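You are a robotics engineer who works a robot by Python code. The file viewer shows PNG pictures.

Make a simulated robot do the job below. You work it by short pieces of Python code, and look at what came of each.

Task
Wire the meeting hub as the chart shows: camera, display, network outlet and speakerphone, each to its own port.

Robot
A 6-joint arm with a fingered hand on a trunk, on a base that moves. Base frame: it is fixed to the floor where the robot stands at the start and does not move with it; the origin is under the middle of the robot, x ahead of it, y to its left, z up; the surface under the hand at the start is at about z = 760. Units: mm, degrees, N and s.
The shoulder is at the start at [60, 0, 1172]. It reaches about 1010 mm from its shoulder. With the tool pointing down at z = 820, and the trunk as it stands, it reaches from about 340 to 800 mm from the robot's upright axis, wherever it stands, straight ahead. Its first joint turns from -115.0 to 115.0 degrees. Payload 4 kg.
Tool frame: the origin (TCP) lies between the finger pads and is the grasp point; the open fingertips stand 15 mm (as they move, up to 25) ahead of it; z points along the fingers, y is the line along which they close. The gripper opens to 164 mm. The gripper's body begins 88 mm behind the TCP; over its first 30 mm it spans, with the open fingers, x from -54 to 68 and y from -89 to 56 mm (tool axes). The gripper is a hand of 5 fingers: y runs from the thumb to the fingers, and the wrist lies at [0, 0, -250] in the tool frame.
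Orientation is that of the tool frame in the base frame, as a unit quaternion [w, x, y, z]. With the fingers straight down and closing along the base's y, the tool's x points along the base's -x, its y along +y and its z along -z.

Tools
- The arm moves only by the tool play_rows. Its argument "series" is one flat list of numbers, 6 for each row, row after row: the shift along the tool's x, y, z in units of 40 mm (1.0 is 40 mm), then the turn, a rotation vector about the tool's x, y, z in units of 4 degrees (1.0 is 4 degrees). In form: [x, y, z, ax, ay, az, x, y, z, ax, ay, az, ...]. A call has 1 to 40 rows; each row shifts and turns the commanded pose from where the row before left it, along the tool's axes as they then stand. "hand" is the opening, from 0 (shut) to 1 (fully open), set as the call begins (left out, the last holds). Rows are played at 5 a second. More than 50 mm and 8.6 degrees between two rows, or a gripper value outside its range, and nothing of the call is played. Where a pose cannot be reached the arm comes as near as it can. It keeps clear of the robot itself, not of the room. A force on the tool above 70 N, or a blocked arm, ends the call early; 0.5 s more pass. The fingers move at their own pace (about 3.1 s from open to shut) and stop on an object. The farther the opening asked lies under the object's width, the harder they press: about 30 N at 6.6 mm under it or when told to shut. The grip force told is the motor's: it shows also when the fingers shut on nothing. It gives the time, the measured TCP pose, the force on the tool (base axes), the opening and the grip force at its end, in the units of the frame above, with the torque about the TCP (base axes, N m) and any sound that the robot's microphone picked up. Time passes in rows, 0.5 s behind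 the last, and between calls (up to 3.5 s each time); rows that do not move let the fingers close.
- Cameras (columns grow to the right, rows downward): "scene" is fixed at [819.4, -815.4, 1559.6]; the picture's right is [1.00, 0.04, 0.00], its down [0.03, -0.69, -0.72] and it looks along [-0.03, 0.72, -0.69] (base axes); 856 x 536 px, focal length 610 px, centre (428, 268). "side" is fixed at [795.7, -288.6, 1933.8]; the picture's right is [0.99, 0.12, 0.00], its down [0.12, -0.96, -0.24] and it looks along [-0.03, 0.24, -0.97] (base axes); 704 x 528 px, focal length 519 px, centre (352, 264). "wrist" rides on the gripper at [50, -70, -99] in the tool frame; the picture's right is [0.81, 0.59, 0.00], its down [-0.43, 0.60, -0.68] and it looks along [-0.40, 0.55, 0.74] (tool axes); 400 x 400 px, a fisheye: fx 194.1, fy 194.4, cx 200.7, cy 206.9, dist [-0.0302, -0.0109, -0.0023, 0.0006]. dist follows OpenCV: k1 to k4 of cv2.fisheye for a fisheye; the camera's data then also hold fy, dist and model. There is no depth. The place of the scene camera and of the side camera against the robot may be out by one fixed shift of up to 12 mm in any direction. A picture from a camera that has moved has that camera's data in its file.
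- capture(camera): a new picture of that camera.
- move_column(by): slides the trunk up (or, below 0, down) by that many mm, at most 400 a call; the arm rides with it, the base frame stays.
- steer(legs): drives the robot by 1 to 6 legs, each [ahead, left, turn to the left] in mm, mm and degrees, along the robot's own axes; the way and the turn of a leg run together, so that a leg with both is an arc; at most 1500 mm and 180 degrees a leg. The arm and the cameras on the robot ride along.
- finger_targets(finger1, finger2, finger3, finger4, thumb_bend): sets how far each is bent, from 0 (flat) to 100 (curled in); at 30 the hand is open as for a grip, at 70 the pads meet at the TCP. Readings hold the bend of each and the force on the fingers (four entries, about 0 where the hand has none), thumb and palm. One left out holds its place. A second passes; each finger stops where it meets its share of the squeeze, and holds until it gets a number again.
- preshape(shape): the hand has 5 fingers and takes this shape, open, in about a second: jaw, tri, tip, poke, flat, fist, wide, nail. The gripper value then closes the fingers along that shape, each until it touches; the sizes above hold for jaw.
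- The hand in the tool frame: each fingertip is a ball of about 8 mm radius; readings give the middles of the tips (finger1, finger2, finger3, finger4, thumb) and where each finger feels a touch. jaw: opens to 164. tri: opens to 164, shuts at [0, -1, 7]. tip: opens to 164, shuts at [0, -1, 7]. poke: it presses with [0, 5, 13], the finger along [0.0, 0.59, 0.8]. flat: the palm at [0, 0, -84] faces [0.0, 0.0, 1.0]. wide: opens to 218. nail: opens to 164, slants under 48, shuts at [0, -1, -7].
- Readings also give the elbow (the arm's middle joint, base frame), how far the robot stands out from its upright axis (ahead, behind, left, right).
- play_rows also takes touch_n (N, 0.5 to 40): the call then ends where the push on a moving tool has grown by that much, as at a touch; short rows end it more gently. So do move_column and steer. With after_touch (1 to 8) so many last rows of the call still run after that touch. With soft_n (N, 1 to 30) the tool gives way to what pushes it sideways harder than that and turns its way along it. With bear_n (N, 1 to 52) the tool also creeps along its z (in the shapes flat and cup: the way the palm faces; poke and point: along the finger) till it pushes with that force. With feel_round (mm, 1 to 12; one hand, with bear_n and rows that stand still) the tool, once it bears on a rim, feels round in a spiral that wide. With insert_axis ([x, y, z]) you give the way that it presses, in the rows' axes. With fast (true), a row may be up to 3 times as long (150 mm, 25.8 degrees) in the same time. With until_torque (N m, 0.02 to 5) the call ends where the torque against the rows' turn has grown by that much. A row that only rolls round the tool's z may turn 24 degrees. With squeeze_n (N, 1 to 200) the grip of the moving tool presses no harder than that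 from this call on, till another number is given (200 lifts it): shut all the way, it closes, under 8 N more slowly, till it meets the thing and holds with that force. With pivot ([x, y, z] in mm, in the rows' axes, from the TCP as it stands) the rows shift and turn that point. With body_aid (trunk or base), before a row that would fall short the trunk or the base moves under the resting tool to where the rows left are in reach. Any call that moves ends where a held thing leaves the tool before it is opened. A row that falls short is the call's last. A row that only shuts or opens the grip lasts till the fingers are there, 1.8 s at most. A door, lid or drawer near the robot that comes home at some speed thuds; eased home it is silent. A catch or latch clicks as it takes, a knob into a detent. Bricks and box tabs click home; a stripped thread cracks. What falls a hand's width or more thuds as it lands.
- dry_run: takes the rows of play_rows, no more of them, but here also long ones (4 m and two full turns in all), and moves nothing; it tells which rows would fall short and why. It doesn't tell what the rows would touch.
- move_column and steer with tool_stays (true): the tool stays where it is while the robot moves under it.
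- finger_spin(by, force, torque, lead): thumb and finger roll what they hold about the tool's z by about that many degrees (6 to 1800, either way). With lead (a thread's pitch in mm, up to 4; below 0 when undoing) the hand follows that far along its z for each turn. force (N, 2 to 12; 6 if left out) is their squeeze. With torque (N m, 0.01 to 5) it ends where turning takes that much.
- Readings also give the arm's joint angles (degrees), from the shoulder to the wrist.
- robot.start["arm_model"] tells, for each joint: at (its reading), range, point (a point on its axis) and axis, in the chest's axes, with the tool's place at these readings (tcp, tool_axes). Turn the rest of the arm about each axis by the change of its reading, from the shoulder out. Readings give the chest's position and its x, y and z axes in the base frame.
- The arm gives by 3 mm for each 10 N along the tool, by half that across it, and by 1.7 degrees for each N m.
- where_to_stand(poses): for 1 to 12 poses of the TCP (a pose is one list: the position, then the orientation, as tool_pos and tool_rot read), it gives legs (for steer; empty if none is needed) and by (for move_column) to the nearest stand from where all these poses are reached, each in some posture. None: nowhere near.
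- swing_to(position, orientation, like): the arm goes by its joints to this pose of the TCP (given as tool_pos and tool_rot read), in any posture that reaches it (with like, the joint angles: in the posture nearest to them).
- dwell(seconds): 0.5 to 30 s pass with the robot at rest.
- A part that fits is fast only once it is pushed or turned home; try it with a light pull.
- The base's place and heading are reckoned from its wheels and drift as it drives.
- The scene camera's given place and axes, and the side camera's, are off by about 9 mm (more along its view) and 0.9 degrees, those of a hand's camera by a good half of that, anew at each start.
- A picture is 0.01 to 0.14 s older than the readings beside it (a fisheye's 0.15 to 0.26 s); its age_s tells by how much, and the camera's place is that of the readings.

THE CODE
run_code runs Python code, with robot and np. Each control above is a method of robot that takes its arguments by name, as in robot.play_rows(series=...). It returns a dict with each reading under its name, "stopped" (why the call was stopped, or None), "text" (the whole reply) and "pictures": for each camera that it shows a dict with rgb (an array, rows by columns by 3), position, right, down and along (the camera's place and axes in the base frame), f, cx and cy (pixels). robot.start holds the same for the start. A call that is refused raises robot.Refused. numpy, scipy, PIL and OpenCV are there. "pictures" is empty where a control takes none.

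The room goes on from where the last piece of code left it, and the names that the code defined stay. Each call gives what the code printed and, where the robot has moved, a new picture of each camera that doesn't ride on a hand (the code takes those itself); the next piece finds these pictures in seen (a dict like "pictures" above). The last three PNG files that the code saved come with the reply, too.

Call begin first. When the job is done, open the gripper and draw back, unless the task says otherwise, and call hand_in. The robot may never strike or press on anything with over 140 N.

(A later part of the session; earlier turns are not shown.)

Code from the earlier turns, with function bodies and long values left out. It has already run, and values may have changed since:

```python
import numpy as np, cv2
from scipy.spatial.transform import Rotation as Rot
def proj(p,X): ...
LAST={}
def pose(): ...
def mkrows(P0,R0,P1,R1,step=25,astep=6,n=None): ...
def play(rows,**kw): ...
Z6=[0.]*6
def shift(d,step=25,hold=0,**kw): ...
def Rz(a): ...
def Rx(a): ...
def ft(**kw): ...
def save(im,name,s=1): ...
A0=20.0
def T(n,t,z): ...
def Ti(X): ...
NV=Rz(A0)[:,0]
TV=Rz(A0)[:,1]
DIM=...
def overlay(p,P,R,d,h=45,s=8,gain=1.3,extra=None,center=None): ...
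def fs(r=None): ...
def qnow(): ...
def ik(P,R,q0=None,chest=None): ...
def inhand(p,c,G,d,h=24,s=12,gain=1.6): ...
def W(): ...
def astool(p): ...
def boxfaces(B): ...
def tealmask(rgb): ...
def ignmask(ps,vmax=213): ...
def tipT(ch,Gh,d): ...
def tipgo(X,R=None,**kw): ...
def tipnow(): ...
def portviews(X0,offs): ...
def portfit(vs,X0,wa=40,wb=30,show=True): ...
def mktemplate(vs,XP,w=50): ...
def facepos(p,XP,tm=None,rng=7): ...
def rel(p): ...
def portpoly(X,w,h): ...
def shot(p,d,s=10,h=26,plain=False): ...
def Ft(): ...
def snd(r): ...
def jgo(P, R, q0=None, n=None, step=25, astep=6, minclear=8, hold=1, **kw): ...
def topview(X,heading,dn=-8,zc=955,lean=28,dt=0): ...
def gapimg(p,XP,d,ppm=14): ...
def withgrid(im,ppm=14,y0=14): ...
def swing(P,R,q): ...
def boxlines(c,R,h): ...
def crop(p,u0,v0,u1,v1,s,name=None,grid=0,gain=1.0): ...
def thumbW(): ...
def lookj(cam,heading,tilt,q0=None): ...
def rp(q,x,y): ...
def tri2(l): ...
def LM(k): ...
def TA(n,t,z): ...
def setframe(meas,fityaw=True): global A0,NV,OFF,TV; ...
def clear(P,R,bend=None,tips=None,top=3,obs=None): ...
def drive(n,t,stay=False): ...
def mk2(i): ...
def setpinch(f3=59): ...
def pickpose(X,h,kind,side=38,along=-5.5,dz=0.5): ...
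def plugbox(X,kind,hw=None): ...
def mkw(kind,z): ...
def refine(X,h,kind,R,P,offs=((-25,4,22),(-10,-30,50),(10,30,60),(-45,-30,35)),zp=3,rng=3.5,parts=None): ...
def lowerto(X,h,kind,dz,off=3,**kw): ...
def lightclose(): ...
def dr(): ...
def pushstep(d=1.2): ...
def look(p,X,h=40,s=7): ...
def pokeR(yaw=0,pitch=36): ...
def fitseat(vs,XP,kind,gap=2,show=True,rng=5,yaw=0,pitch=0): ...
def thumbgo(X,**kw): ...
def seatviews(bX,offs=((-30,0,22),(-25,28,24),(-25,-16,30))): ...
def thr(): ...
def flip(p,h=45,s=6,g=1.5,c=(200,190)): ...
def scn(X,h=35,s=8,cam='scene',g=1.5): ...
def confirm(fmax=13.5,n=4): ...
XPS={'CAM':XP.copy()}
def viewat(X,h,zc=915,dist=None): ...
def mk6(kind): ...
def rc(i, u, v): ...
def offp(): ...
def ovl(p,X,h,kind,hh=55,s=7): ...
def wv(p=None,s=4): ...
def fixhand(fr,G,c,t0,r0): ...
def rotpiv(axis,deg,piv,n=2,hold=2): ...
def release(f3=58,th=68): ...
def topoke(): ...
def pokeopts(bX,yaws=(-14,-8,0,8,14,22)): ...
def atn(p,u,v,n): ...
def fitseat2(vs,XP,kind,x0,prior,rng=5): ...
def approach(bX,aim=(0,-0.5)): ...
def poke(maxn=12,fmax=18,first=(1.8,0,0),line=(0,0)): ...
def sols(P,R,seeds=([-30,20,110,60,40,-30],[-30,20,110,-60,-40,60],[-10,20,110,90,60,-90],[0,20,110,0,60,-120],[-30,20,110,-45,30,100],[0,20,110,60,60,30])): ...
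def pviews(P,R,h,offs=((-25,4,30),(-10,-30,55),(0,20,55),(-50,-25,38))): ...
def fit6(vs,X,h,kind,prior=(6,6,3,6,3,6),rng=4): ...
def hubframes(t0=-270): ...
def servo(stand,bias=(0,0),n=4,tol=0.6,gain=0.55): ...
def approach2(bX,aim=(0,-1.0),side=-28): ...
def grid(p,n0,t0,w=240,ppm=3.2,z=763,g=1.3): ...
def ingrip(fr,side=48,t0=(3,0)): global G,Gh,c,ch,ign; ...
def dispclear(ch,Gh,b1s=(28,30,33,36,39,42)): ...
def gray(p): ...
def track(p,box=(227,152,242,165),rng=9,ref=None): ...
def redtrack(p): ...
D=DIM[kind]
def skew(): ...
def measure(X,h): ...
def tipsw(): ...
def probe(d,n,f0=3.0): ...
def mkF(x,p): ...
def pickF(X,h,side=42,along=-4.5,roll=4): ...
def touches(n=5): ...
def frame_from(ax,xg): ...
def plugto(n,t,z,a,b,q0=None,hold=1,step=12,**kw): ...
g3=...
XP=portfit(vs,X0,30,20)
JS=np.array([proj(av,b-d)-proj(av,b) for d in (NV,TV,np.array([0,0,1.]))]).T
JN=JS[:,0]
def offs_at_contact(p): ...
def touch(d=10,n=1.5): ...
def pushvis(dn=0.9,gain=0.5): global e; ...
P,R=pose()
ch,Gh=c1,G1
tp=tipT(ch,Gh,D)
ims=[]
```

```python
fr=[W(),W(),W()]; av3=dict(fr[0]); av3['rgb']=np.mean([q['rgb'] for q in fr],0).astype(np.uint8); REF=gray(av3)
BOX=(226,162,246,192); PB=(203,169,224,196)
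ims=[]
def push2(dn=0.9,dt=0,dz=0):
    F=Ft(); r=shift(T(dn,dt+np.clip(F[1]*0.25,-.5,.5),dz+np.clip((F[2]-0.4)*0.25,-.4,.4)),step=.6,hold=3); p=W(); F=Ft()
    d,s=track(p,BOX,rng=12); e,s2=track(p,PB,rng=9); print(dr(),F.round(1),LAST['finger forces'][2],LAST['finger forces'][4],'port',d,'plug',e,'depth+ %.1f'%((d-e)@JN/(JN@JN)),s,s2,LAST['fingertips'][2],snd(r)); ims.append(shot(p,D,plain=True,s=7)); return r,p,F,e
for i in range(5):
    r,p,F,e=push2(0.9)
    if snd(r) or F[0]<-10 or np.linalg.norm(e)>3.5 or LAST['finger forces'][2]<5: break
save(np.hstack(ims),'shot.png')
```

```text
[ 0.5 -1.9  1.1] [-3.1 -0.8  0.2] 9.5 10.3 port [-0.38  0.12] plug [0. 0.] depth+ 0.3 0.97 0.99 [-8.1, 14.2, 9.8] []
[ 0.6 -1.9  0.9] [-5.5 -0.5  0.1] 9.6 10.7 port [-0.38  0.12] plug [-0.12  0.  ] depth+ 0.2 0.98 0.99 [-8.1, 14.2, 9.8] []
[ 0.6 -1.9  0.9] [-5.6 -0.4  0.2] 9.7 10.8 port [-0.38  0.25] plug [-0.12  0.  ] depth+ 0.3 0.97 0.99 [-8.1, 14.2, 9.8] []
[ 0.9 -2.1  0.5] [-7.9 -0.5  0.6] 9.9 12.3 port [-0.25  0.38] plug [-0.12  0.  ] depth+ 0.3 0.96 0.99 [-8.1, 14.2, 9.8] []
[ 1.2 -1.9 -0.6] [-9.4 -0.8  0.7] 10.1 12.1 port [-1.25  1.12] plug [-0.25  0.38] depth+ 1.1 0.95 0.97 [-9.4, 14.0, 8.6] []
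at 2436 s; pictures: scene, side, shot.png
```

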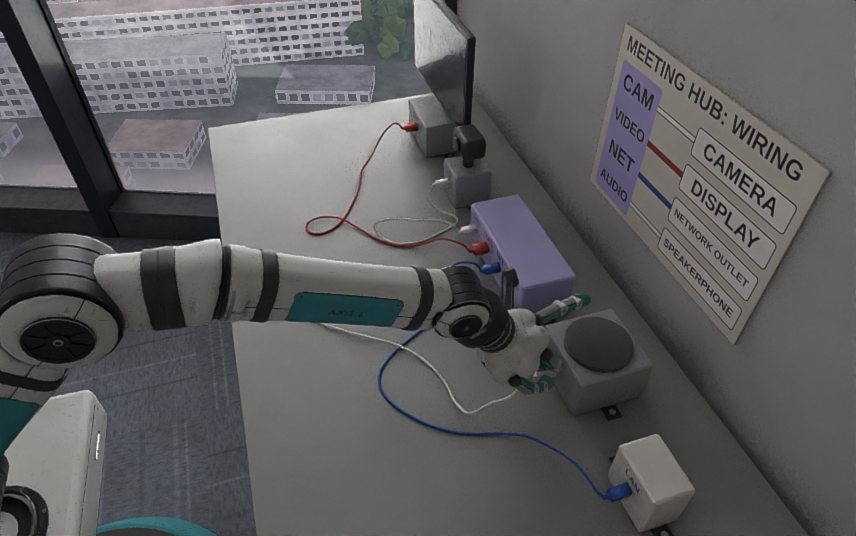

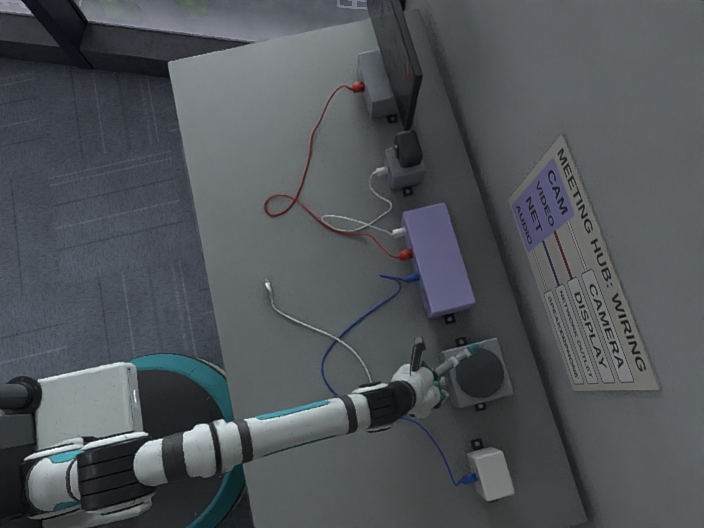

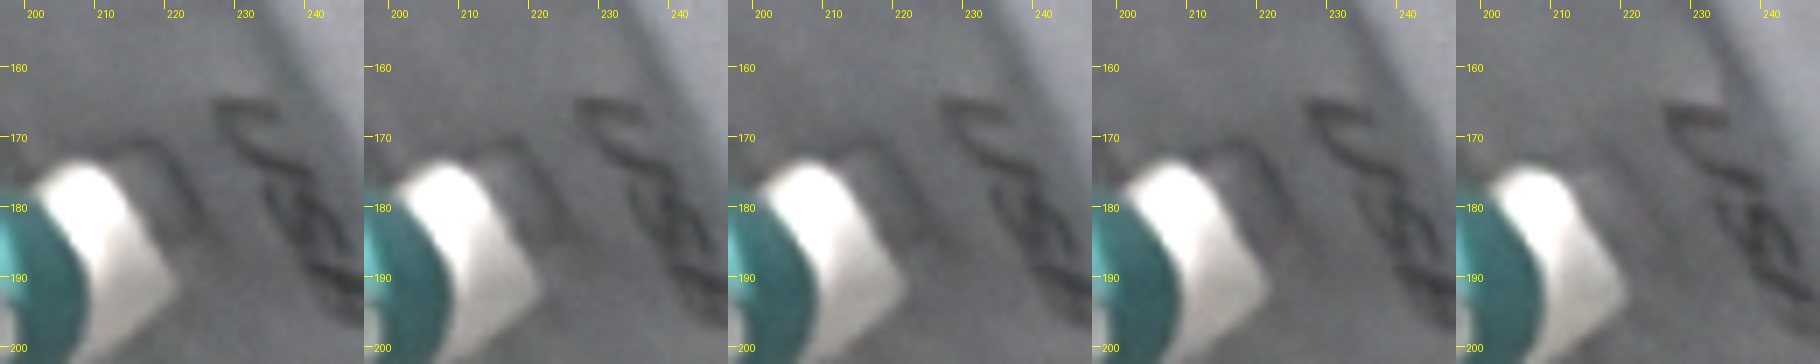

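```python
ims=[]
for i in range(5):
    r,p,F,e=push2(0.9)
    if snd(r) or F[0]<-13 or np.linalg.norm(e)>3.5 or LAST['finger forces'][2]<5: break
save(np.hstack(ims),'shot.png')
```

```text
[ 1.7 -1.6 -0.7] [-9.4  0.1  0.2] 10.2 12.4 port [-2.    1.38] plug [-0.25  0.5 ] depth+ 1.6 0.89 0.92 [-9.4, 14.0, 8.6] []
[ 1.8 -1.4 -0.6] [-9.9 -1.3  0.5] 10.5 11.9 port [-2.12  1.75] plug [-0.38  0.62] depth+ 1.8 0.89 0.92 [-9.4, 14.0, 8.6] []
[ 4.1 -2.3 -0.5] [-9.  -0.8  0.6] 10.3 11.7 port [-4.    3.75] plug [0.25 1.75] depth+ 3.9 0.88 0.76 [-9.4, 14.0, 8.6] []
[ 4.5 -2.4 -0.8] [-10.2  -0.4   0.6] 10.3 13.5 port [-4.62  4.  ] plug [0.5  1.75] depth+ 4.6 0.83 0.76 [-9.4, 14.0, 8.6] []
[ 5.6 -3.4  0.2] [-9.  -0.2  0.8] 10.0 13.3 port [-6.75  4.62] plug [0.25 2.25] depth+ 5.9 0.81 0.71 [-9.4, 14.0, 8.6] []
at 2442 s; pictures: scene, side, shot.png
```

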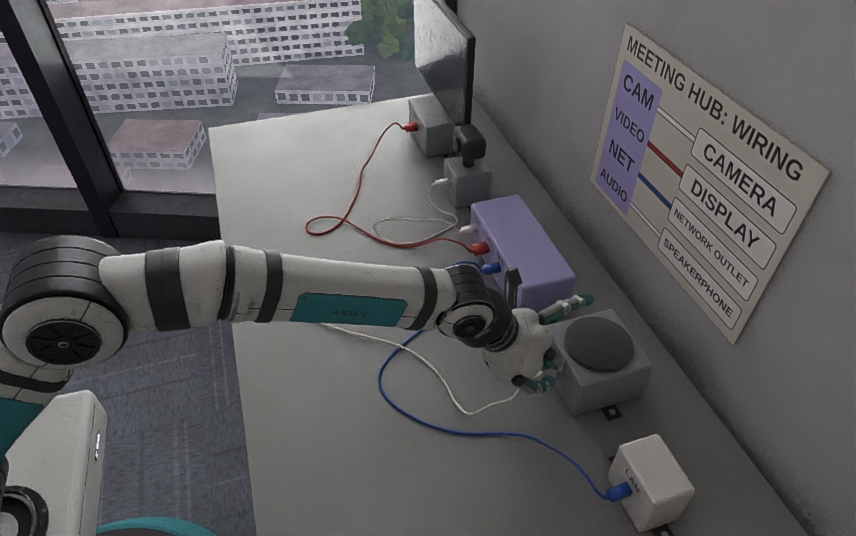

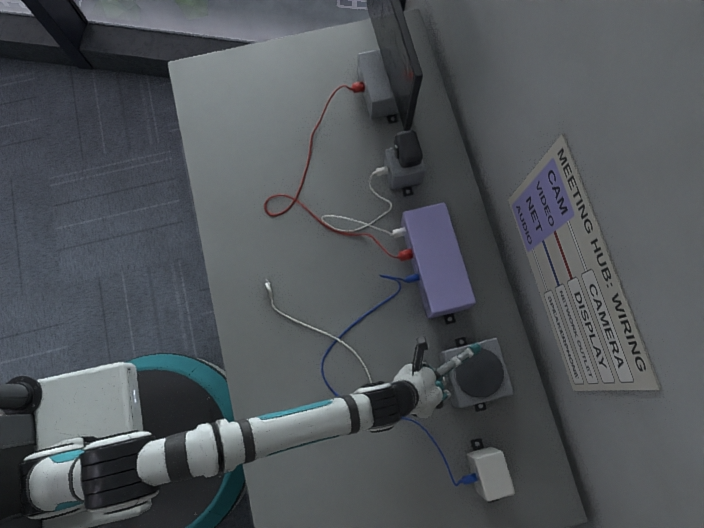

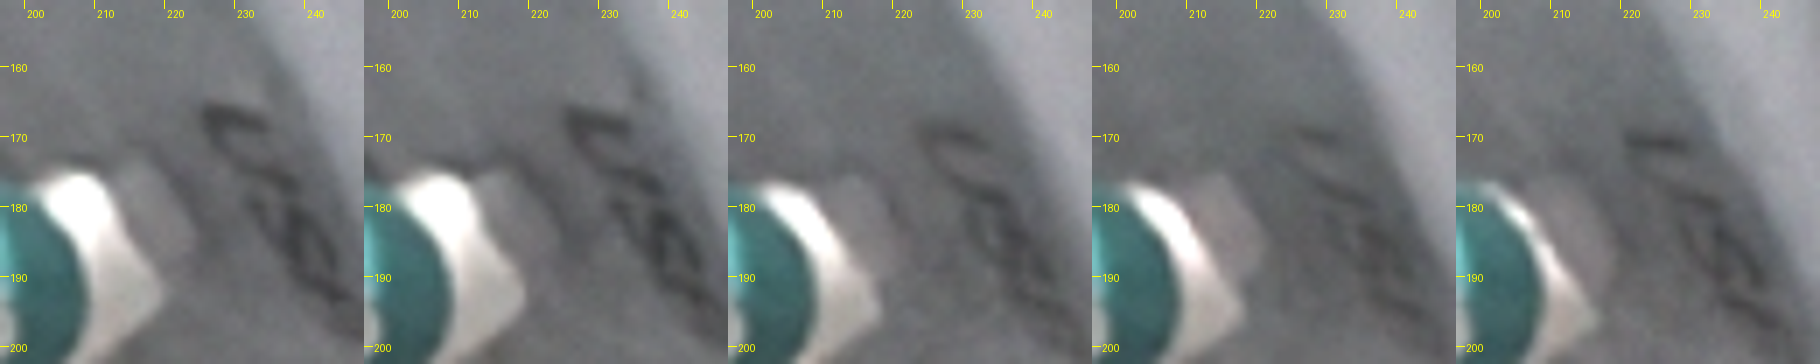

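```python
import inspect
r=play([Z6]*3); fs(); print(Ft(), qnow().round(), dr())
p=W(); 
save(np.hstack([cv2.resize(p['rgb'],None,fx=2,fy=2,interpolation=cv2.INTER_CUBIC),cv2.resize(wv(p,8),(800,800))]),'w.png')
print(p['rgb'].shape)
print(DIM)
print({k:Ti(v) for k,v in XPS.items()})
```

```text
bend [0.0, 90.0, 64.0, 100.0, 70.0] f3 [-9.4 14.   8.6] th [ 0.3 -6.7  4.5] dist 23.2 skew 10 ff [0.0, 0.0, 10.0, 0.0, 13.3, 0.0] F [-8.92, -3.59, 1.69]
[-9.61 -0.2   1.69] [-1. 36. 77.  6. 32. 79.] [ 5.6 -3.4  0.2]
(400, 400, 3)
{'red': {'L': 28, 'Wd': 21, 'H': 10.6, 'tl': 8.5, 'tw': 14, 'th': 4.5}, 'blue': {'L': 28, 'Wd': 14.3, 'H': 12.2, 'tl': 11, 'tw': 11.7, 'th': 8}, 'white': {'L': 28, 'Wd': 16, 'H': 8.7, 'tl': 8.5, 'tw': 12, 'th': 4.5}, 'wf': {'L': 28, 'Wd': 16, 'H': 16.0, 'tl': 8.5, 'tw': 12, 'th': 4.5}}
{'CAM': array([ 851.05, -216.4 ,  804.58]), 'cam': array([851.4 , -59.2 , 803.55]), 'VIDEO': array([ 851.68, -271.12,  803.38]), 'NET': array([ 851.25, -327.73,  804.21]), 'disp': array([850.67, 171.14, 803.35]), 'AUDIO': array([ 852.17, -379.24,  804.54]), 'spk': array([ 853.23, -555.81,  805.04])}
at 2442 s; pictures: scene, side, w.png
```

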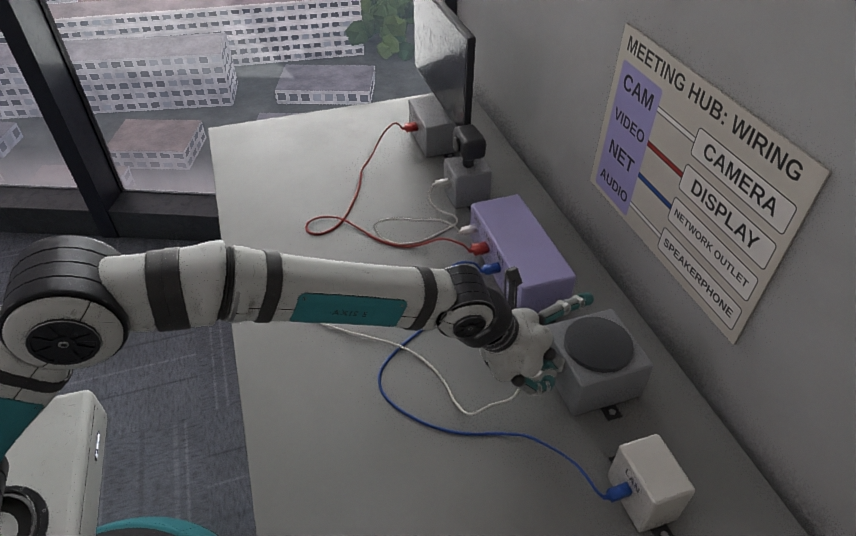

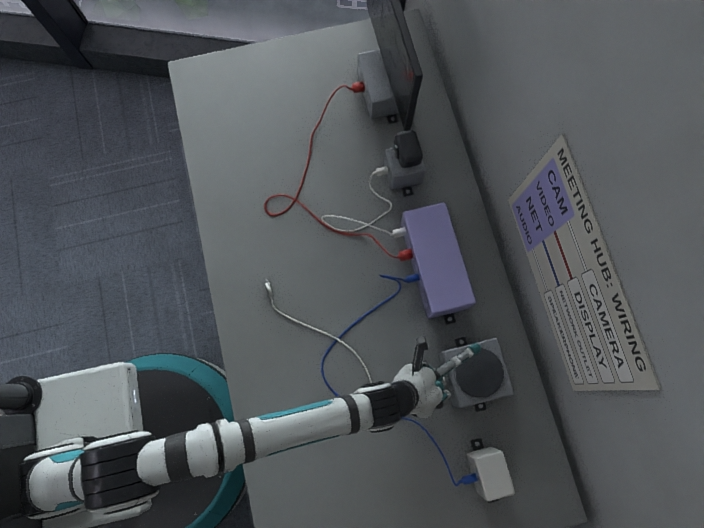

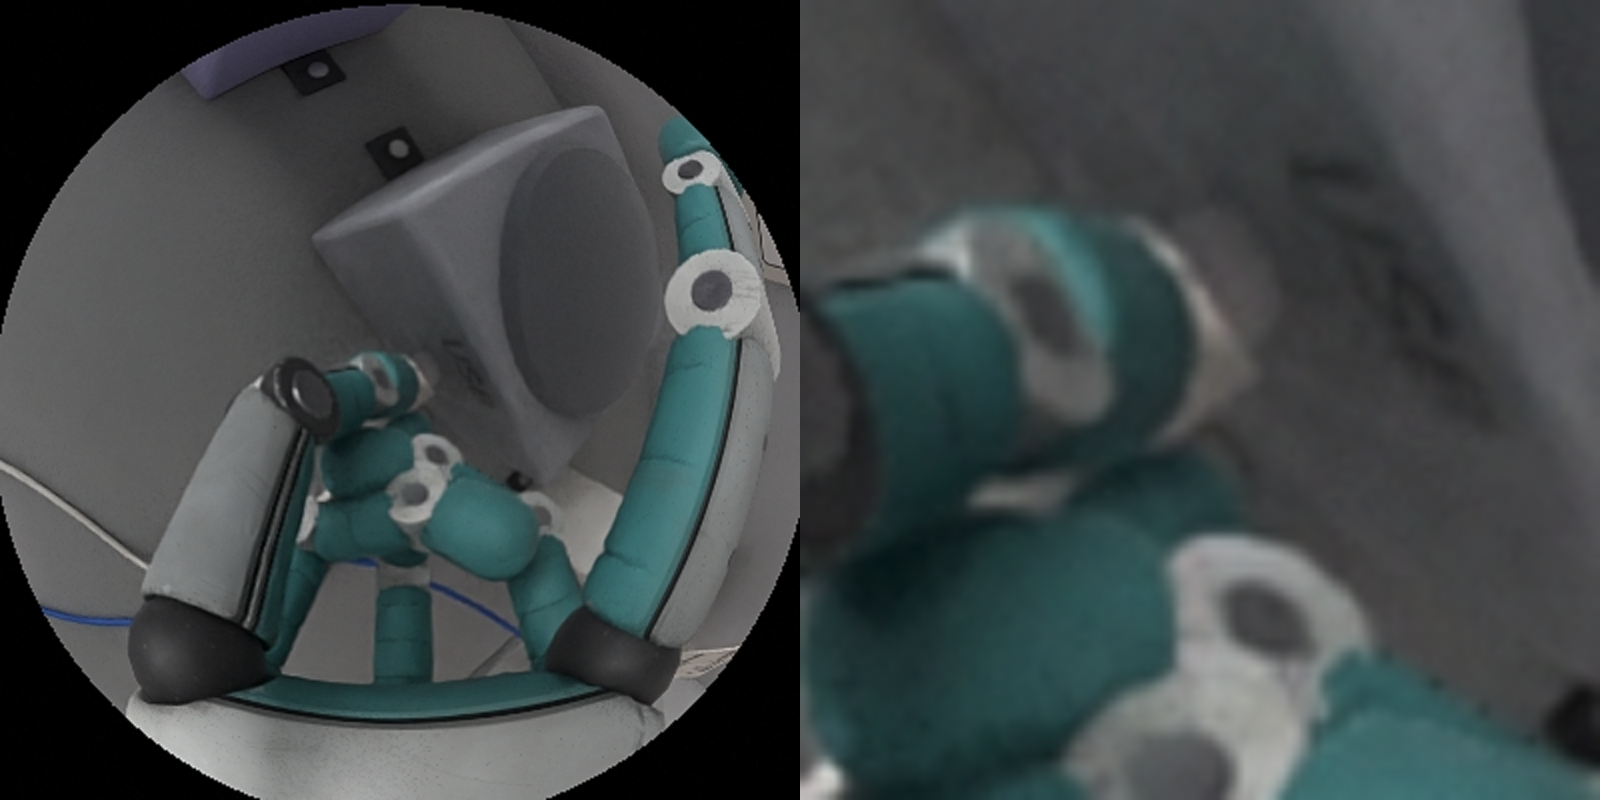

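```python
print(JS,JN,tp,ch)
def zoom(p,s=12,box=(185,165,245,215),lo=40,hi=190):
    a=p['rgb'][box[1]:box[3],box[0]:box[2]].astype(float)
    a=np.clip((a-lo)/(hi-lo),0,1)**0.8*255
    return cv2.resize(a.astype(np.uint8),None,fx=s,fy=s,interpolation=cv2.INTER_CUBIC)
def Wavg(n=4):
    ps=[W() for i in range(n)]; q=dict(ps[-1]); q['rgb']=np.mean([x['rgb'].astype(float) for x in ps],0).astype(np.uint8); return q
pa=Wavg()
for i in range(3):
    if Ft()[0]>-5.5: break
    r=shift(T(-0.8,0,0),step=.7,hold=3); print(dr(),Ft().round(1),LAST['finger forces'])
pb=Wavg()
print(touches()); print(Ti(tipsw()[2]) if True else '',Ti(tipsw()[4]),Ti(XP))
save(np.hstack([zoom(pa),zoom(pb)]),'z.png')
P,R=pose(); print(np.round(Rz(-A0)@R,2)); print(np.round(Rz(-A0)@R@Gh,3))
```

```text
[[-0.83  0.53 -0.81]
 [ 0.79  0.99 -0.19]] [-0.83  0.79] [15.13  6.24 26.16] [-2.66  1.96 13.07]
[ 5.5 -3.4  0.3] [-6.3 -0.3  0.9] [0.0, 0.0, 9.9, 0.0, 12.3, 0.1]
[ 5.5 -3.4  0.3] [-6.7 -0.6  0.8] [0.1, 0.0, 9.8, 0.1, 12.1, 0.0]
[ 5.4 -3.3  0.5] [-4.  -0.9  0.6] [0.1, 0.0, 9.6, 0.1, 10.8, 0.0]
[[-8.82  9.36 10.  ]
 [-3.86 -6.84 13.1 ]]
Traceback (most recent call last):
  File "code308", line 13, in <module>
    print(touches()); print(Ti(tipsw()[2]) if True else '',Ti(tipsw()[4]),Ti(XP))
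                               ~~~~~~~^^^
IndexError: list index out of range
at 2447 s; pictures: scene, side
```

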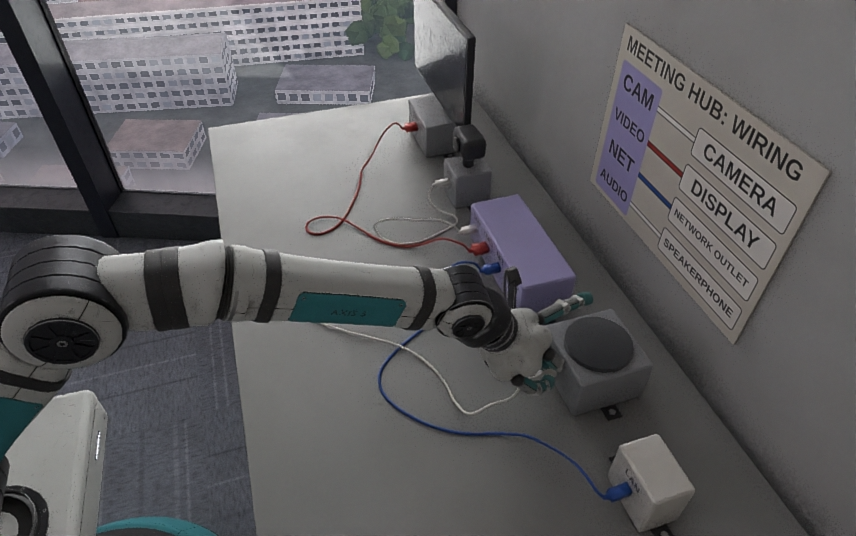

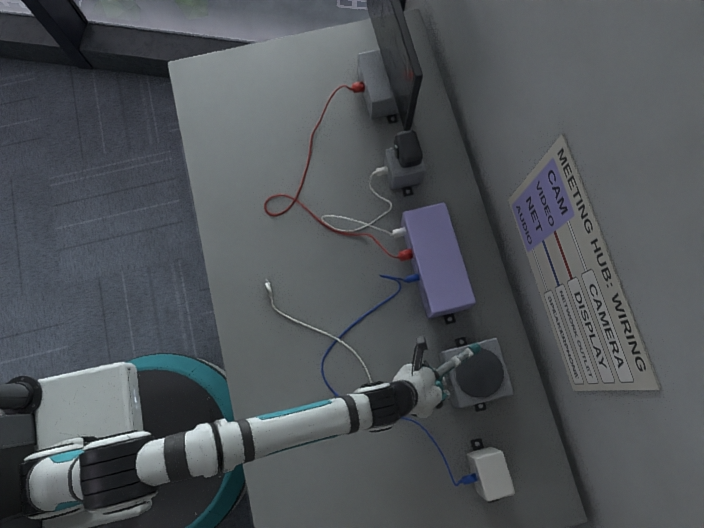

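```python
P,R=pose(); tc=touches()
loc=lambda X: (Rz(-A0)@(np.array(X)-XP)).round(1)
print('touch rel port',[loc(P+R@c) for c in tc])
ti=np.array(LAST['fingertips']); print('tips rel port',loc(P+R@ti[2]),loc(P+R@ti[4]))
print(np.round(Rz(-A0)@R,2)); print(np.round(Rz(-A0)@R@Gh,3))
Xf,sc_=facepos(pb,XP); print('face by image',loc(Xf),sc_)
print('cam',loc(pb['position']))
D=DIM['white']
ims=[zoom(pa),zoom(pb)]
save(np.hstack(ims),'z.png')
ov=[overlay(pb,Xf-NV*(14+g),Rz(A0),D,h=26,s=10,gain=1.6,center=Xf-NV*10) for g in (8.5,6.5,4)]
save(np.hstack(ov),'ov.png')
```

```text
touch rel port [array([-23.4,  -9.2,  -0.8]), array([-19.3,   7.5,  -0.4])]
tips rel port [-23.9 -14.1   0.3] [-20.7   7.3   8.7]
[[ 0.8   0.1   0.59]
 [ 0.1  -0.99  0.04]
 [ 0.59  0.03 -0.81]]
[[ 1.    0.09 -0.01]
 [-0.09  1.   -0.03]
 [ 0.    0.03  1.  ]]
face by image [-0.   1.4  1.9] 0.7176503
cam [-45.3  71.1 114.9]
at 2449 s; pictures: scene, side, z.png, ov.png
```

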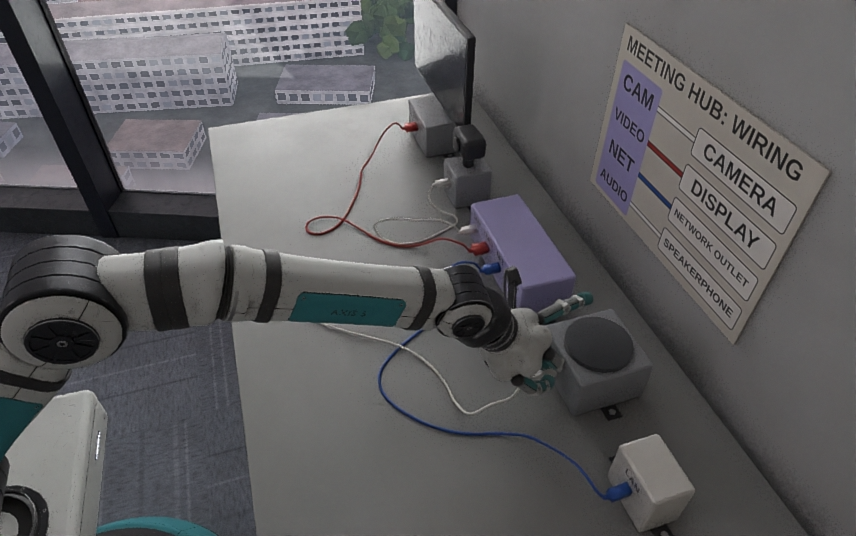

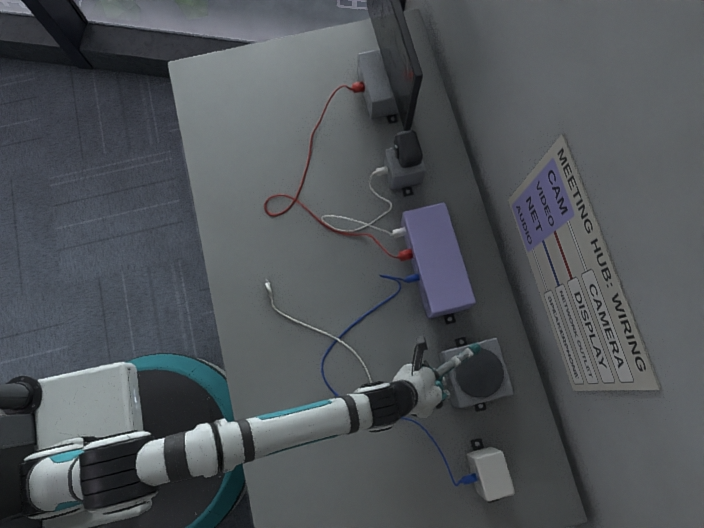

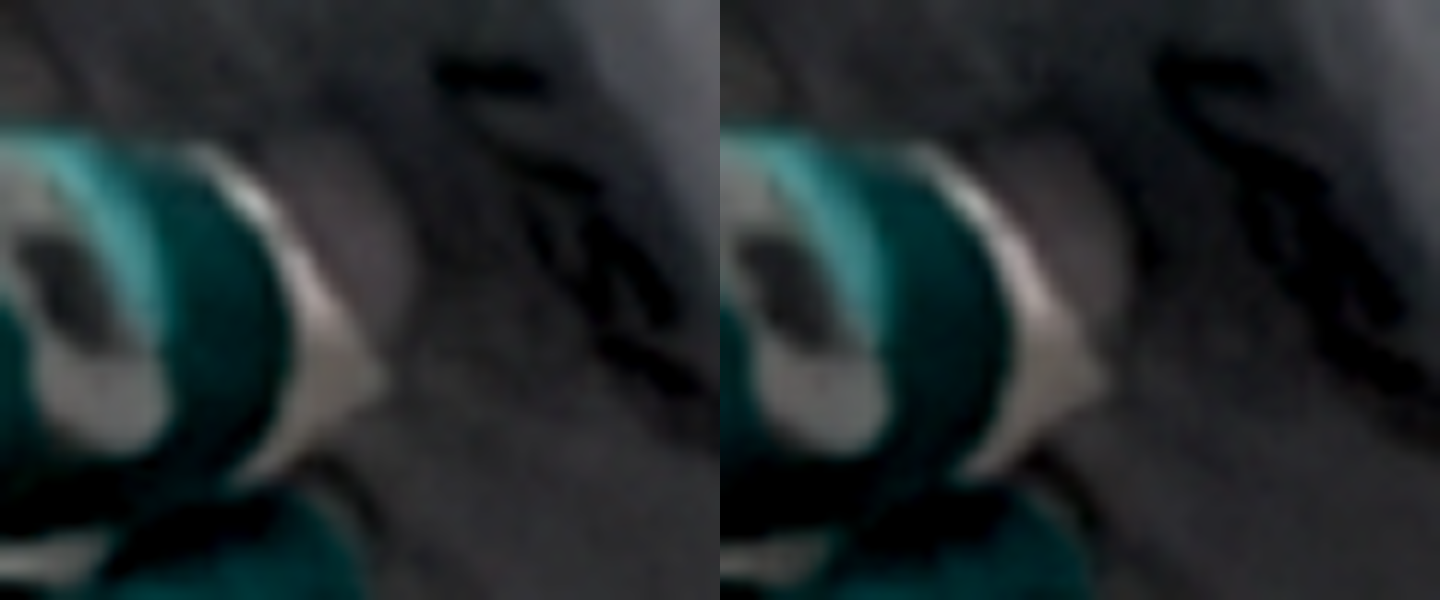

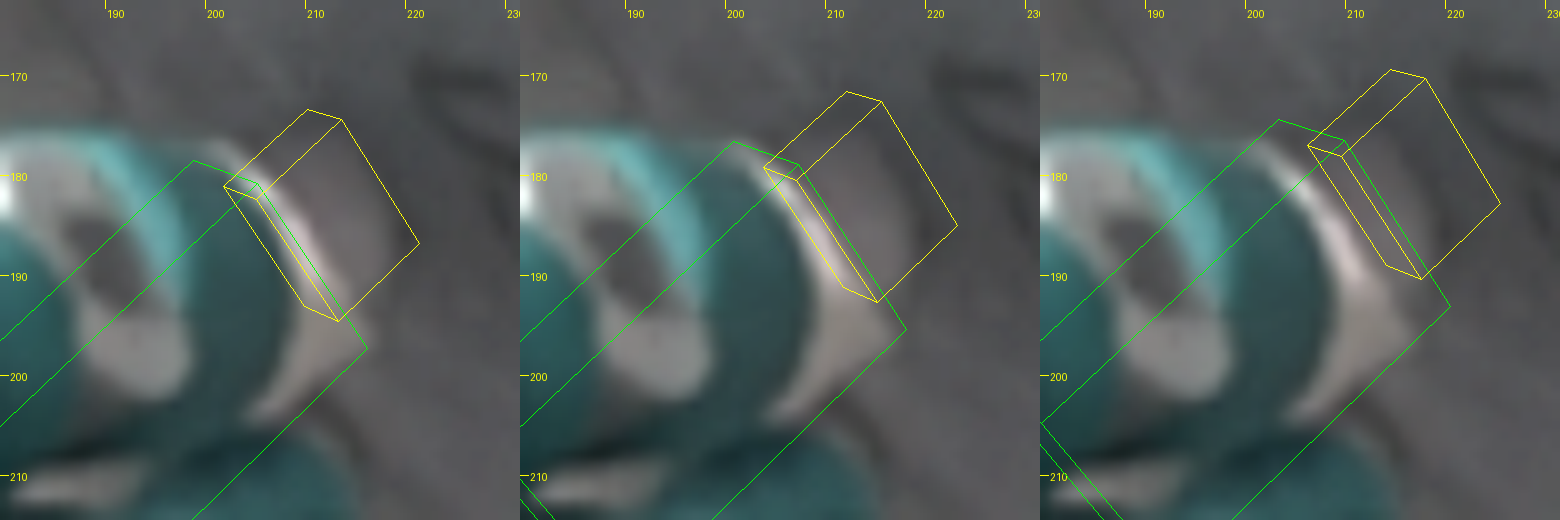

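```python
ov=[]
for ro in (0,-30,-50,-70):
    ov.append(overlay(pb,Xf-NV*(14+8),Rz(A0)@Rx(ro),D,h=24,s=8,gain=1.6,center=Xf-NV*12))
save(np.hstack(ov),'ov.png')
print('thumb px',proj(pb,P+R@ti[4]),'f3 px',proj(pb,P+R@ti[2]))
import os,glob
print([(f,round(os.path.getmtime(f))) for f in sorted(glob.glob('*.png'),key=os.path.getmtime)[-12:]], os.getcwd())
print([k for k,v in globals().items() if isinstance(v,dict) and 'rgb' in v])
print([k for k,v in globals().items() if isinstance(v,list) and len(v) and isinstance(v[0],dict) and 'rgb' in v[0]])
print(pb.keys())
save(np.hstack([zoom(REF,8,(175,160,245,220)) if isinstance(REF,dict) else zoom(pb,8,(175,160,245,220)),zoom(g3[0],8,(175,160,245,220),30,255),zoom(pb,8,(175,160,245,220))]),'z.png')
```

```text
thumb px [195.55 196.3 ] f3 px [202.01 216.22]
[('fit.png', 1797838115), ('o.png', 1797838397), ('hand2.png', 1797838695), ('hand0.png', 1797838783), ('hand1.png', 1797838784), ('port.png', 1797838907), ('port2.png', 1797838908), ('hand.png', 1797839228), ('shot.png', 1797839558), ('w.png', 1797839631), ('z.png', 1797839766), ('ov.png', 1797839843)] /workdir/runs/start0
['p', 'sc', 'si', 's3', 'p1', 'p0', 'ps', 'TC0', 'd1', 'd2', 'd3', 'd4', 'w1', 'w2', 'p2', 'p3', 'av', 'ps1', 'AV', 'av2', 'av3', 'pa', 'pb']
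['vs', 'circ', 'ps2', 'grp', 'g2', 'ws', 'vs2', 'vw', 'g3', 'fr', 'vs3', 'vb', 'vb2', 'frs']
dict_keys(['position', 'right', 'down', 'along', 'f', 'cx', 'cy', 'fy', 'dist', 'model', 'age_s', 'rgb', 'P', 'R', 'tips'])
at 2449 s; pictures: ov.png, z.png
```

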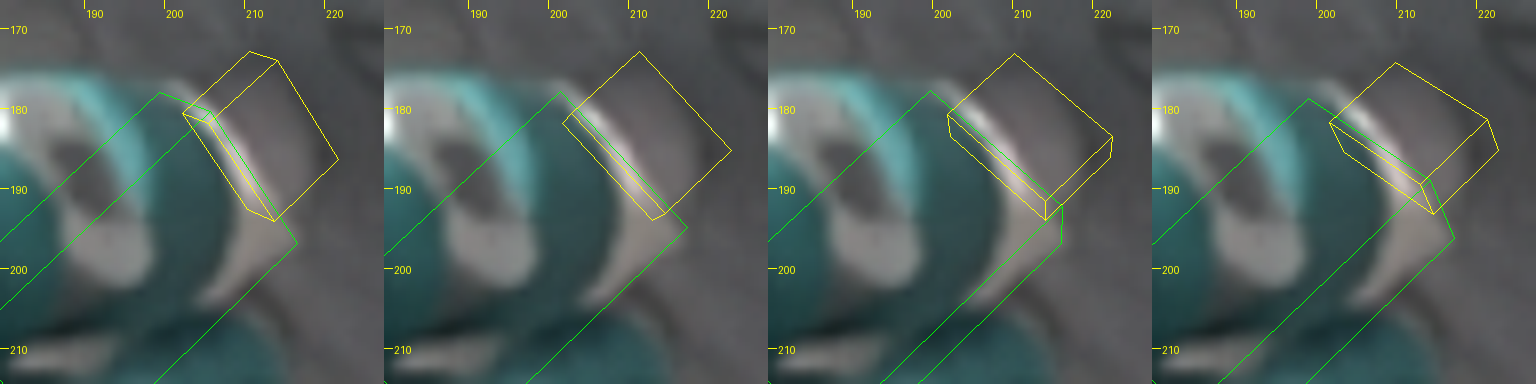

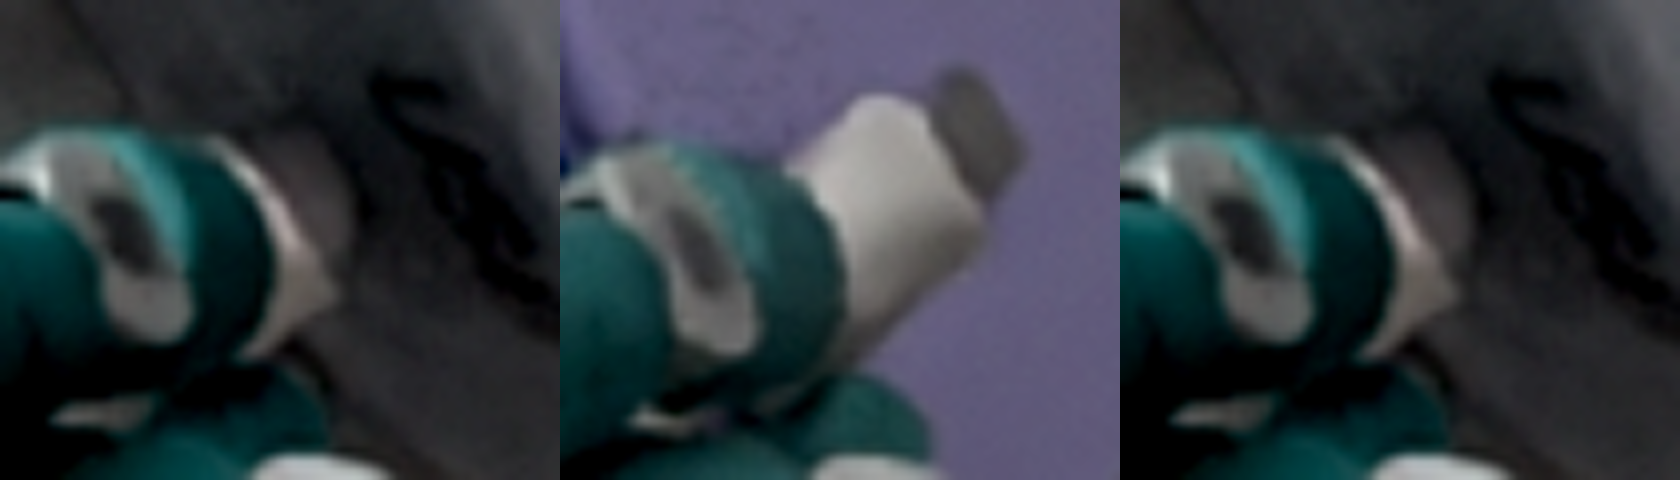

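```python
for k in ['vs','circ','ps2','grp','g2','ws','vs2','vw','g3','fr','vs3','vb','vb2','frs']:
    v=globals()[k]
    for q in (v[0],v[-1]):
        if 'tips' in q:
            t=np.array(q['tips']); print(k,len(v),t[2],t[4],'%.1f'%np.linalg.norm(t[2]-t[4]),Ti(q['P']).round())
print(type(REF))
for k in ['p','p1','p0','p2','p3','w1','w2']:
    q=globals()[k]
    if 'tips' in q: t=np.array(q['tips']); print(k,t[2],t[4],'%.1f'%np.linalg.norm(t[2]-t[4]))
from PIL import Image
a=np.array(Image.open('hand.png').convert('RGB')); save(a,'a.png')
a=np.array(Image.open('shot.png').convert('RGB')); save(a,'b.png')
a=np.array(Image.open('port.png').convert('RGB')); save(a,'c.png')
```

```text
vs 8 [-5.5 17.   9.1] [-0.7 -5.1  3.8] 23.2 [ 762. -550.  860.]
vs 8 [-5.5 17.   9.1] [-0.7 -5.1  3.8] 23.2 [ 792. -553.  822.]
circ 8 [-29.   39.7   7.4] [   0.2 -118.6  -12.7] 162.2 [538.  69. 811.]
circ 8 [-29.   39.7   7.4] [   0.2 -118.6  -12.7] 162.2 [535.  57. 812.]
ps2 4 [-13.6  13.5   9.8] [-0.2 -2.8  6.2] 21.4 [ 732. -762.  864.]
ps2 4 [-13.6  13.5   9.8] [-0.2 -2.8  6.2] 21.4 [ 802. -780.  836.]
grp 5 [-7.  18.4  9.6] [-0.7 -5.1  3.8] 25.0 [ 709. -503.  791.]
grp 5 [-5.5 17.   9.1] [-0.7 -5.1  3.8] 23.2 [ 746. -546.  832.]
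g2 3 [-7.6 17.2  9.9] [ 0.2  0.8 -0.4] 20.9 [ 573. -632.  860.]
g2 3 [-7.6 17.2  9.9] [ 0.4  1.3 -1. ] 20.9 [ 713. -441.  883.]
ws 5 [-69.   95.3 -10.4] [   0.  -119.   -12.8] 225.1 [418. 308. 804.]
ws 5 [-69.   95.3 -10.4] [   0.  -119.   -12.8] 225.1 [431. 252. 802.]
vs2 5 [-18.3  24.8   6.3] [-0.4 -8.   2.9] 37.5 [791. 129. 818.]
vs2 5 [-18.3  24.8   6.3] [-0.4 -8.   2.9] 37.5 [777. 114. 869.]
vw 2 [-17.8  25.7   5.9] [-0.1 -3.6  3.1] 34.3 [ 627. -256.  836.]
vw 2 [-17.8  25.7   5.9] [-0.1 -3.6  3.1] 34.3 [ 646. -127.  838.]
g3 4 [-5.5 17.   9.1] [-0.7 -5.1  3.8] 23.2 [ 838. -319.  902.]
g3 4 [-5.5 17.   9.1] [-0.7 -5.1  3.8] 23.2 [ 823. -307.  902.]
fr 3 [-8.1 14.2  9.8] [-0.5 -6.   4. ] 22.3 [ 826. -554.  816.]
fr 3 [-8.1 14.2  9.8] [-0.5 -6.   4. ] 22.3 [ 826. -554.  816.]
vs3 3 [-15.5  20.9 -32.1] [ 0.  -0.2  7.1] 47.1 [778. -10. 849.]
vs3 3 [-15.5  20.9 -32.1] [ 0.  -0.2  7.1] 47.1 [ 782. -150.  835.]
vb 5 [-17.8  25.8   6.9] [-0.8 -2.3  4.5] 32.9 [ 688. -515.  808.]
vb 5 [-17.8  25.8   6.9] [-0.8 -2.3  4.5] 32.9 [ 753. -557.  818.]
vb2 4 [-16.9  25.2   6.4] [-0.6 -2.6  4.3] 32.3 [590. 235. 832.]
vb2 4 [-16.9  25.2   6.4] [-0.6 -2.6  4.3] 32.3 [621. 231. 819.]
frs 3 [-7.  18.4  9.6] [-0.7 -5.1  3.8] 25.0 [ 709. -503.  791.]
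frs 3 [-5.5 17.   9.1] [-0.7 -5.1  3.8] 23.2 [ 823. -307.  902.]
<class 'numpy.ndarray'>
p [-9.4 14.   8.6] [ 0.3 -6.7  4.5] 23.2
p1 [-20.4  26.5   9.5] [ -0.2 -12.9   6.5] 44.4
p0 [-67.7  92.8  -9. ] [   0.2 -118.   -13.4] 221.5
p2 [-20.8  28.3   7.4] [  0.5 -10.1   3. ] 44.1
p3 [-20.8  28.3   7.4] [  0.5 -10.1   3. ] 44.1
w1 [-69.   95.3 -10.4] [   0.  -119.   -12.8] 225.1
w2 [-69.   95.3 -10.4] [   0.  -119.   -12.8] 225.1
at 2449 s; pictures: a.png, b.png
```

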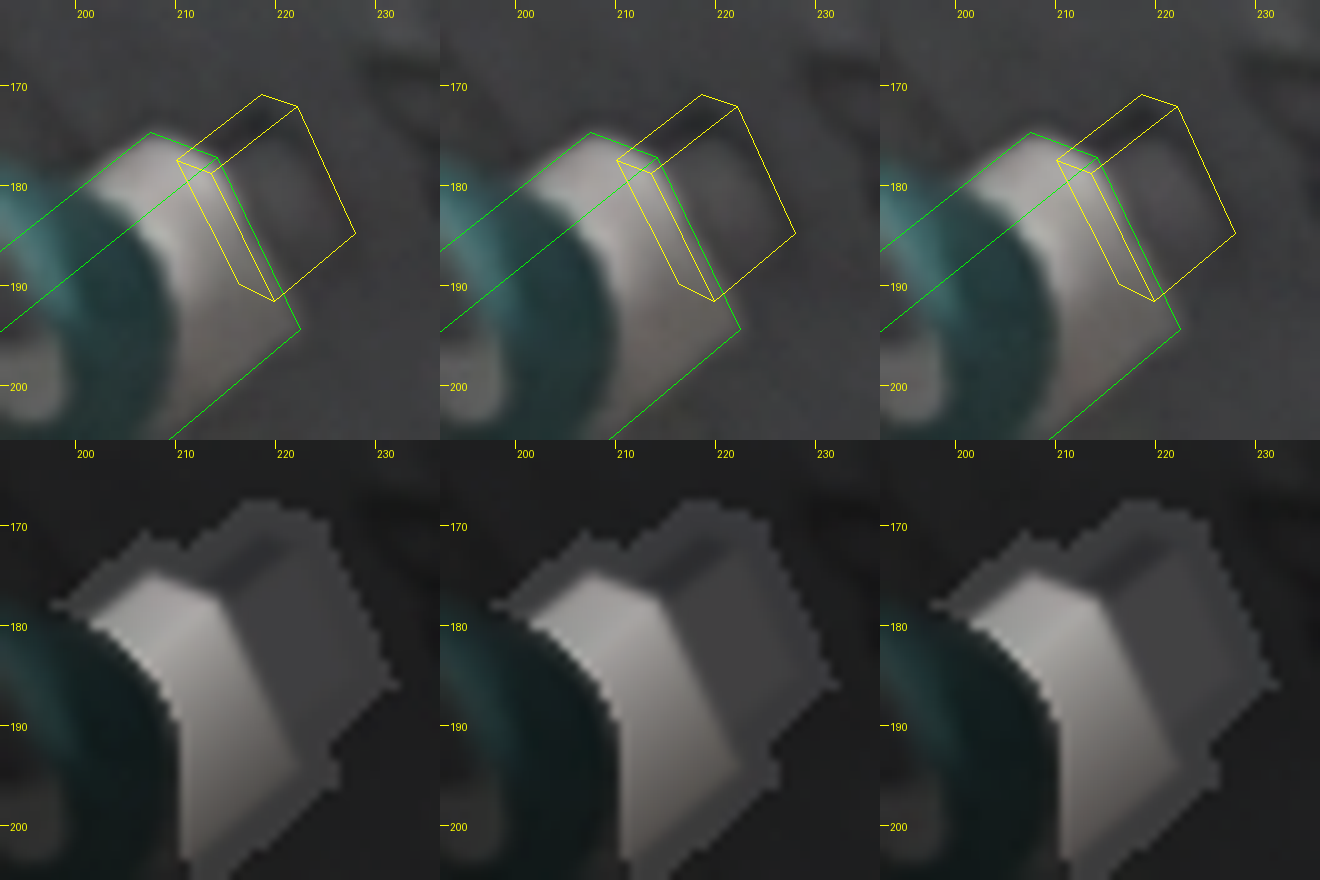

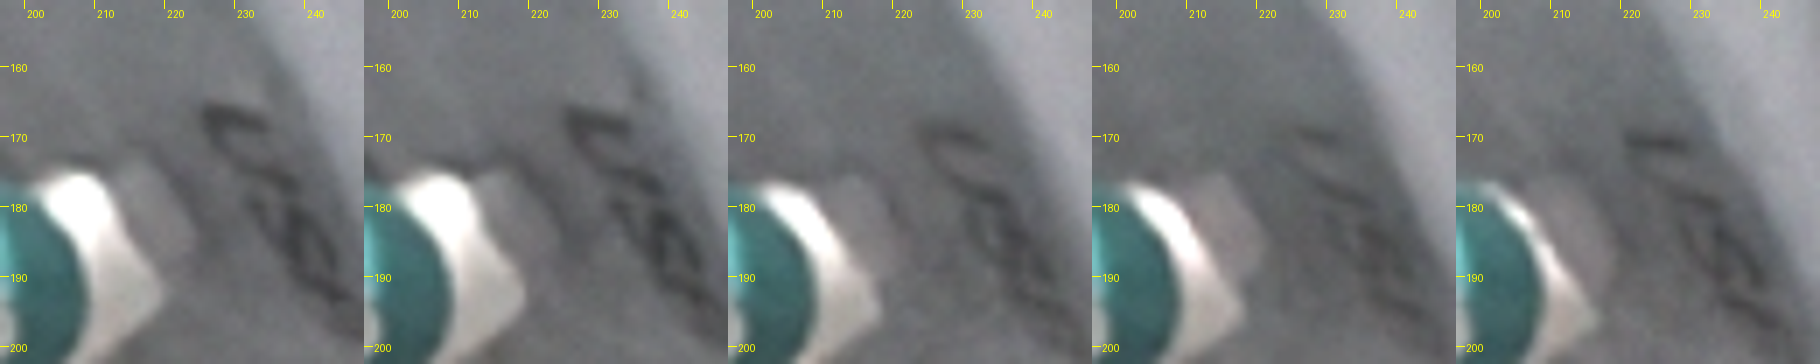

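```python
print([k for k in LAST.keys()])
def rotabout(X,Rw,P0=None,R0=None):
    if P0 is None: P0,R0=pose()
    return X+Rw@(P0-X),Rw@R0
def Rc(ax,deg):
    v={'n':NV,'t':TV,'z':np.array([0,0,1.])}[ax]; return Rot.from_rotvec(np.array(v)*np.radians(deg)).as_matrix()
for a in (-20,-10,0,10,20):
    P1,R1=rotabout(XP,Rc('n',a)); print(a,clear(P1,R1,top=3),ik(P1,R1)[0].round())
print(LAST['text'])
```

```text
['stopped', 'text', 'time_s', 'tool_pos', 'tool_rot', 'ft_force', 'mean force', 'wrist_torque', 'grip_width', 'gripper_force', 'shape', 'bend', 'finger forces', 'fingertips', 'touch', 'joint angles', 'elbow', "joints allow a turn about the tool's z of", 'trunk travel left (down, up)', 'robot x, y, heading', 'stands out', 'chest position', 'chest axes', 'pictures']
-20 [('spk', 'f5tip', 11.7), ('spk', 'f3tip', 14.9), ('spk', 'f1tip', 15.0)] [ -8.  37.  77. -32.  35. 104.]
-10 [('spk', 'f5tip', 11.7), ('spk', 'f3tip', 14.9), ('spk', 'f2mid', 20.9)] [ -5.  36.  77. -15.  32.  93.]
0 [('spk', 'f5tip', 11.7), ('spk', 'f3tip', 14.9), ('spk', 'f2prox', 19.9)] [-1. 36. 77.  5. 31. 80.]
10 [('spk', 'f5tip', 11.7), ('spk', 'f3tip', 14.9), ('spk', 'f2prox', 17.6)] [ 2. 36. 77. 23. 33. 67.]
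20 [('spk', 'f5tip', 11.7), ('spk', 'f3tip', 14.9), ('spk', 'f2prox', 16.3)] [ 5. 37. 77. 40. 37. 57.]
time_s: 2448.7
tool_pos: [973.2, -225.1, 817.1]
tool_rot: [-0.058, 0.923, 0.224, 0.306]
ft_force: [-2.8, -1.6, 0.7]
mean force: [-2.86, -2.29, -0.19]
wrist_torque: [-0.03, 0.02, -0.01]
grip_width: 101.4
gripper_force: 10.3
shape: fingers
bend: [0.0, 90.0, 65.0, 100.0, 70.0]
finger forces: [0.0, 0.0, 9.5, 0.0, 10.8, 0.0]
fingertips: [[112.6, -36.0, -10.2], [-8.6, -12.9, -29.2], [-9.4, 14.0, 8.6], [20.9, 7.0, -52.6], [0.3, -6.7, 4.5]]
touch: [-, -, [-8.5, 8.6, 10.2], -, [-4.0, -6.8, 12.0]]
joint angles: [-0.7, 35.2, 0.0, 77.5, 5.2, 30.9, 79.1]
elbow: [471.3, -418.5, 1138.1]
joints allow a turn about the tool's z of: [90.0, -250.0]
trunk travel left (down, up): [-402.0, 588.0]
robot x, y, heading: [194.5, -522.0, 19.0]
stands out: [923.0, 339.0, 311.0, 319.0]
chest position: [195.5, -520.3, 873.3]
chest axes: [[0.9436, 0.331, -0.0016], [-0.331, 0.9436, -0.0008], [0.0013, 0.0013, 1.0]]
at 2449 s; pictures: none, as the robot has not moved
```

```python
def ftq(n=6):
    Fs=[];Ts=[]
    for i in range(n):
        r=play([Z6]*2); Fs.append(r.get('mean force',r['ft_force'])); Ts.append(r['wrist_torque'])
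    F=np.mean(Fs,0); Tq=np.mean(Ts,0); P,R=pose()
    Tp=Tq+np.cross((P-XP)/1000,F)
    return Rz(-A0)@F, Rz(-A0)@Tp*1000
def turnby(ax,a,X=None,d=(0,0,0)):
    X=XP if X is None else X
    P0,R0=pose(); P1,R1=rotabout(X,Rc(ax,a),P0,R0); P1=P1+T(*d)
    return play(mkrows(P0,R0,P1,R1,1.0,1.0)+[Z6]*2)
def rep(tag,r=None):
    s=snd(r) if r else ''
    F,Tq=ftq(); t=np.array(LAST['fingertips']); print(tag,dr(),'F',F.round(1),'Tq',Tq.round(0),LAST['finger forces'][2],LAST['finger forces'][4],t[2],t[4],s,snd(LAST)); return F,Tq
zs=[]
r=shift(T(0.7,0,0),step=.7,hold=3); rep('0',r); zs.append(zoom(Wavg(2),7))
RO=0
for a in (-3,-3,-3):
    r=turnby('n',a); RO+=a; F,Tq=rep('roll %d'%RO,r); zs.append(zoom(Wavg(2),7))
    if F[0]>-2 or F[0]<-8.5: break
save(np.hstack(zs),'z.png')
```

```text
0 [ 5.2 -3.1  0.6] F [-3.6 -0.8  0.1] Tq [22.  1. 15.] 9.5 10.8 [-9.4 14.   8.6] [ 0.3 -6.7  4.5] [] []
roll -3 [ 5.3 -3.5  0.5] F [-7.1  0.8  1.5] Tq [48. 26. 36.] 9.4 14.1 [-9.4 14.   8.6] [ 0.3 -6.7  4.5] [] []
roll -6 [ 4.2 -2.2  0.2] F [-6.   0.1  1.7] Tq [73. 21. 29.] 9.8 13.7 [-9.4 14.   8.6] [ 0.3 -6.7  4.5] [] []
roll -9 [ 5.3 -1.1  0.4] F [-6.2 -0.1  1.2] Tq [60. 18. 31.] 9.9 13.9 [-9.4 14.   8.6] [ 0.3 -6.7  4.5] [] []
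at 2465 s; pictures: scene, side, z.png
```

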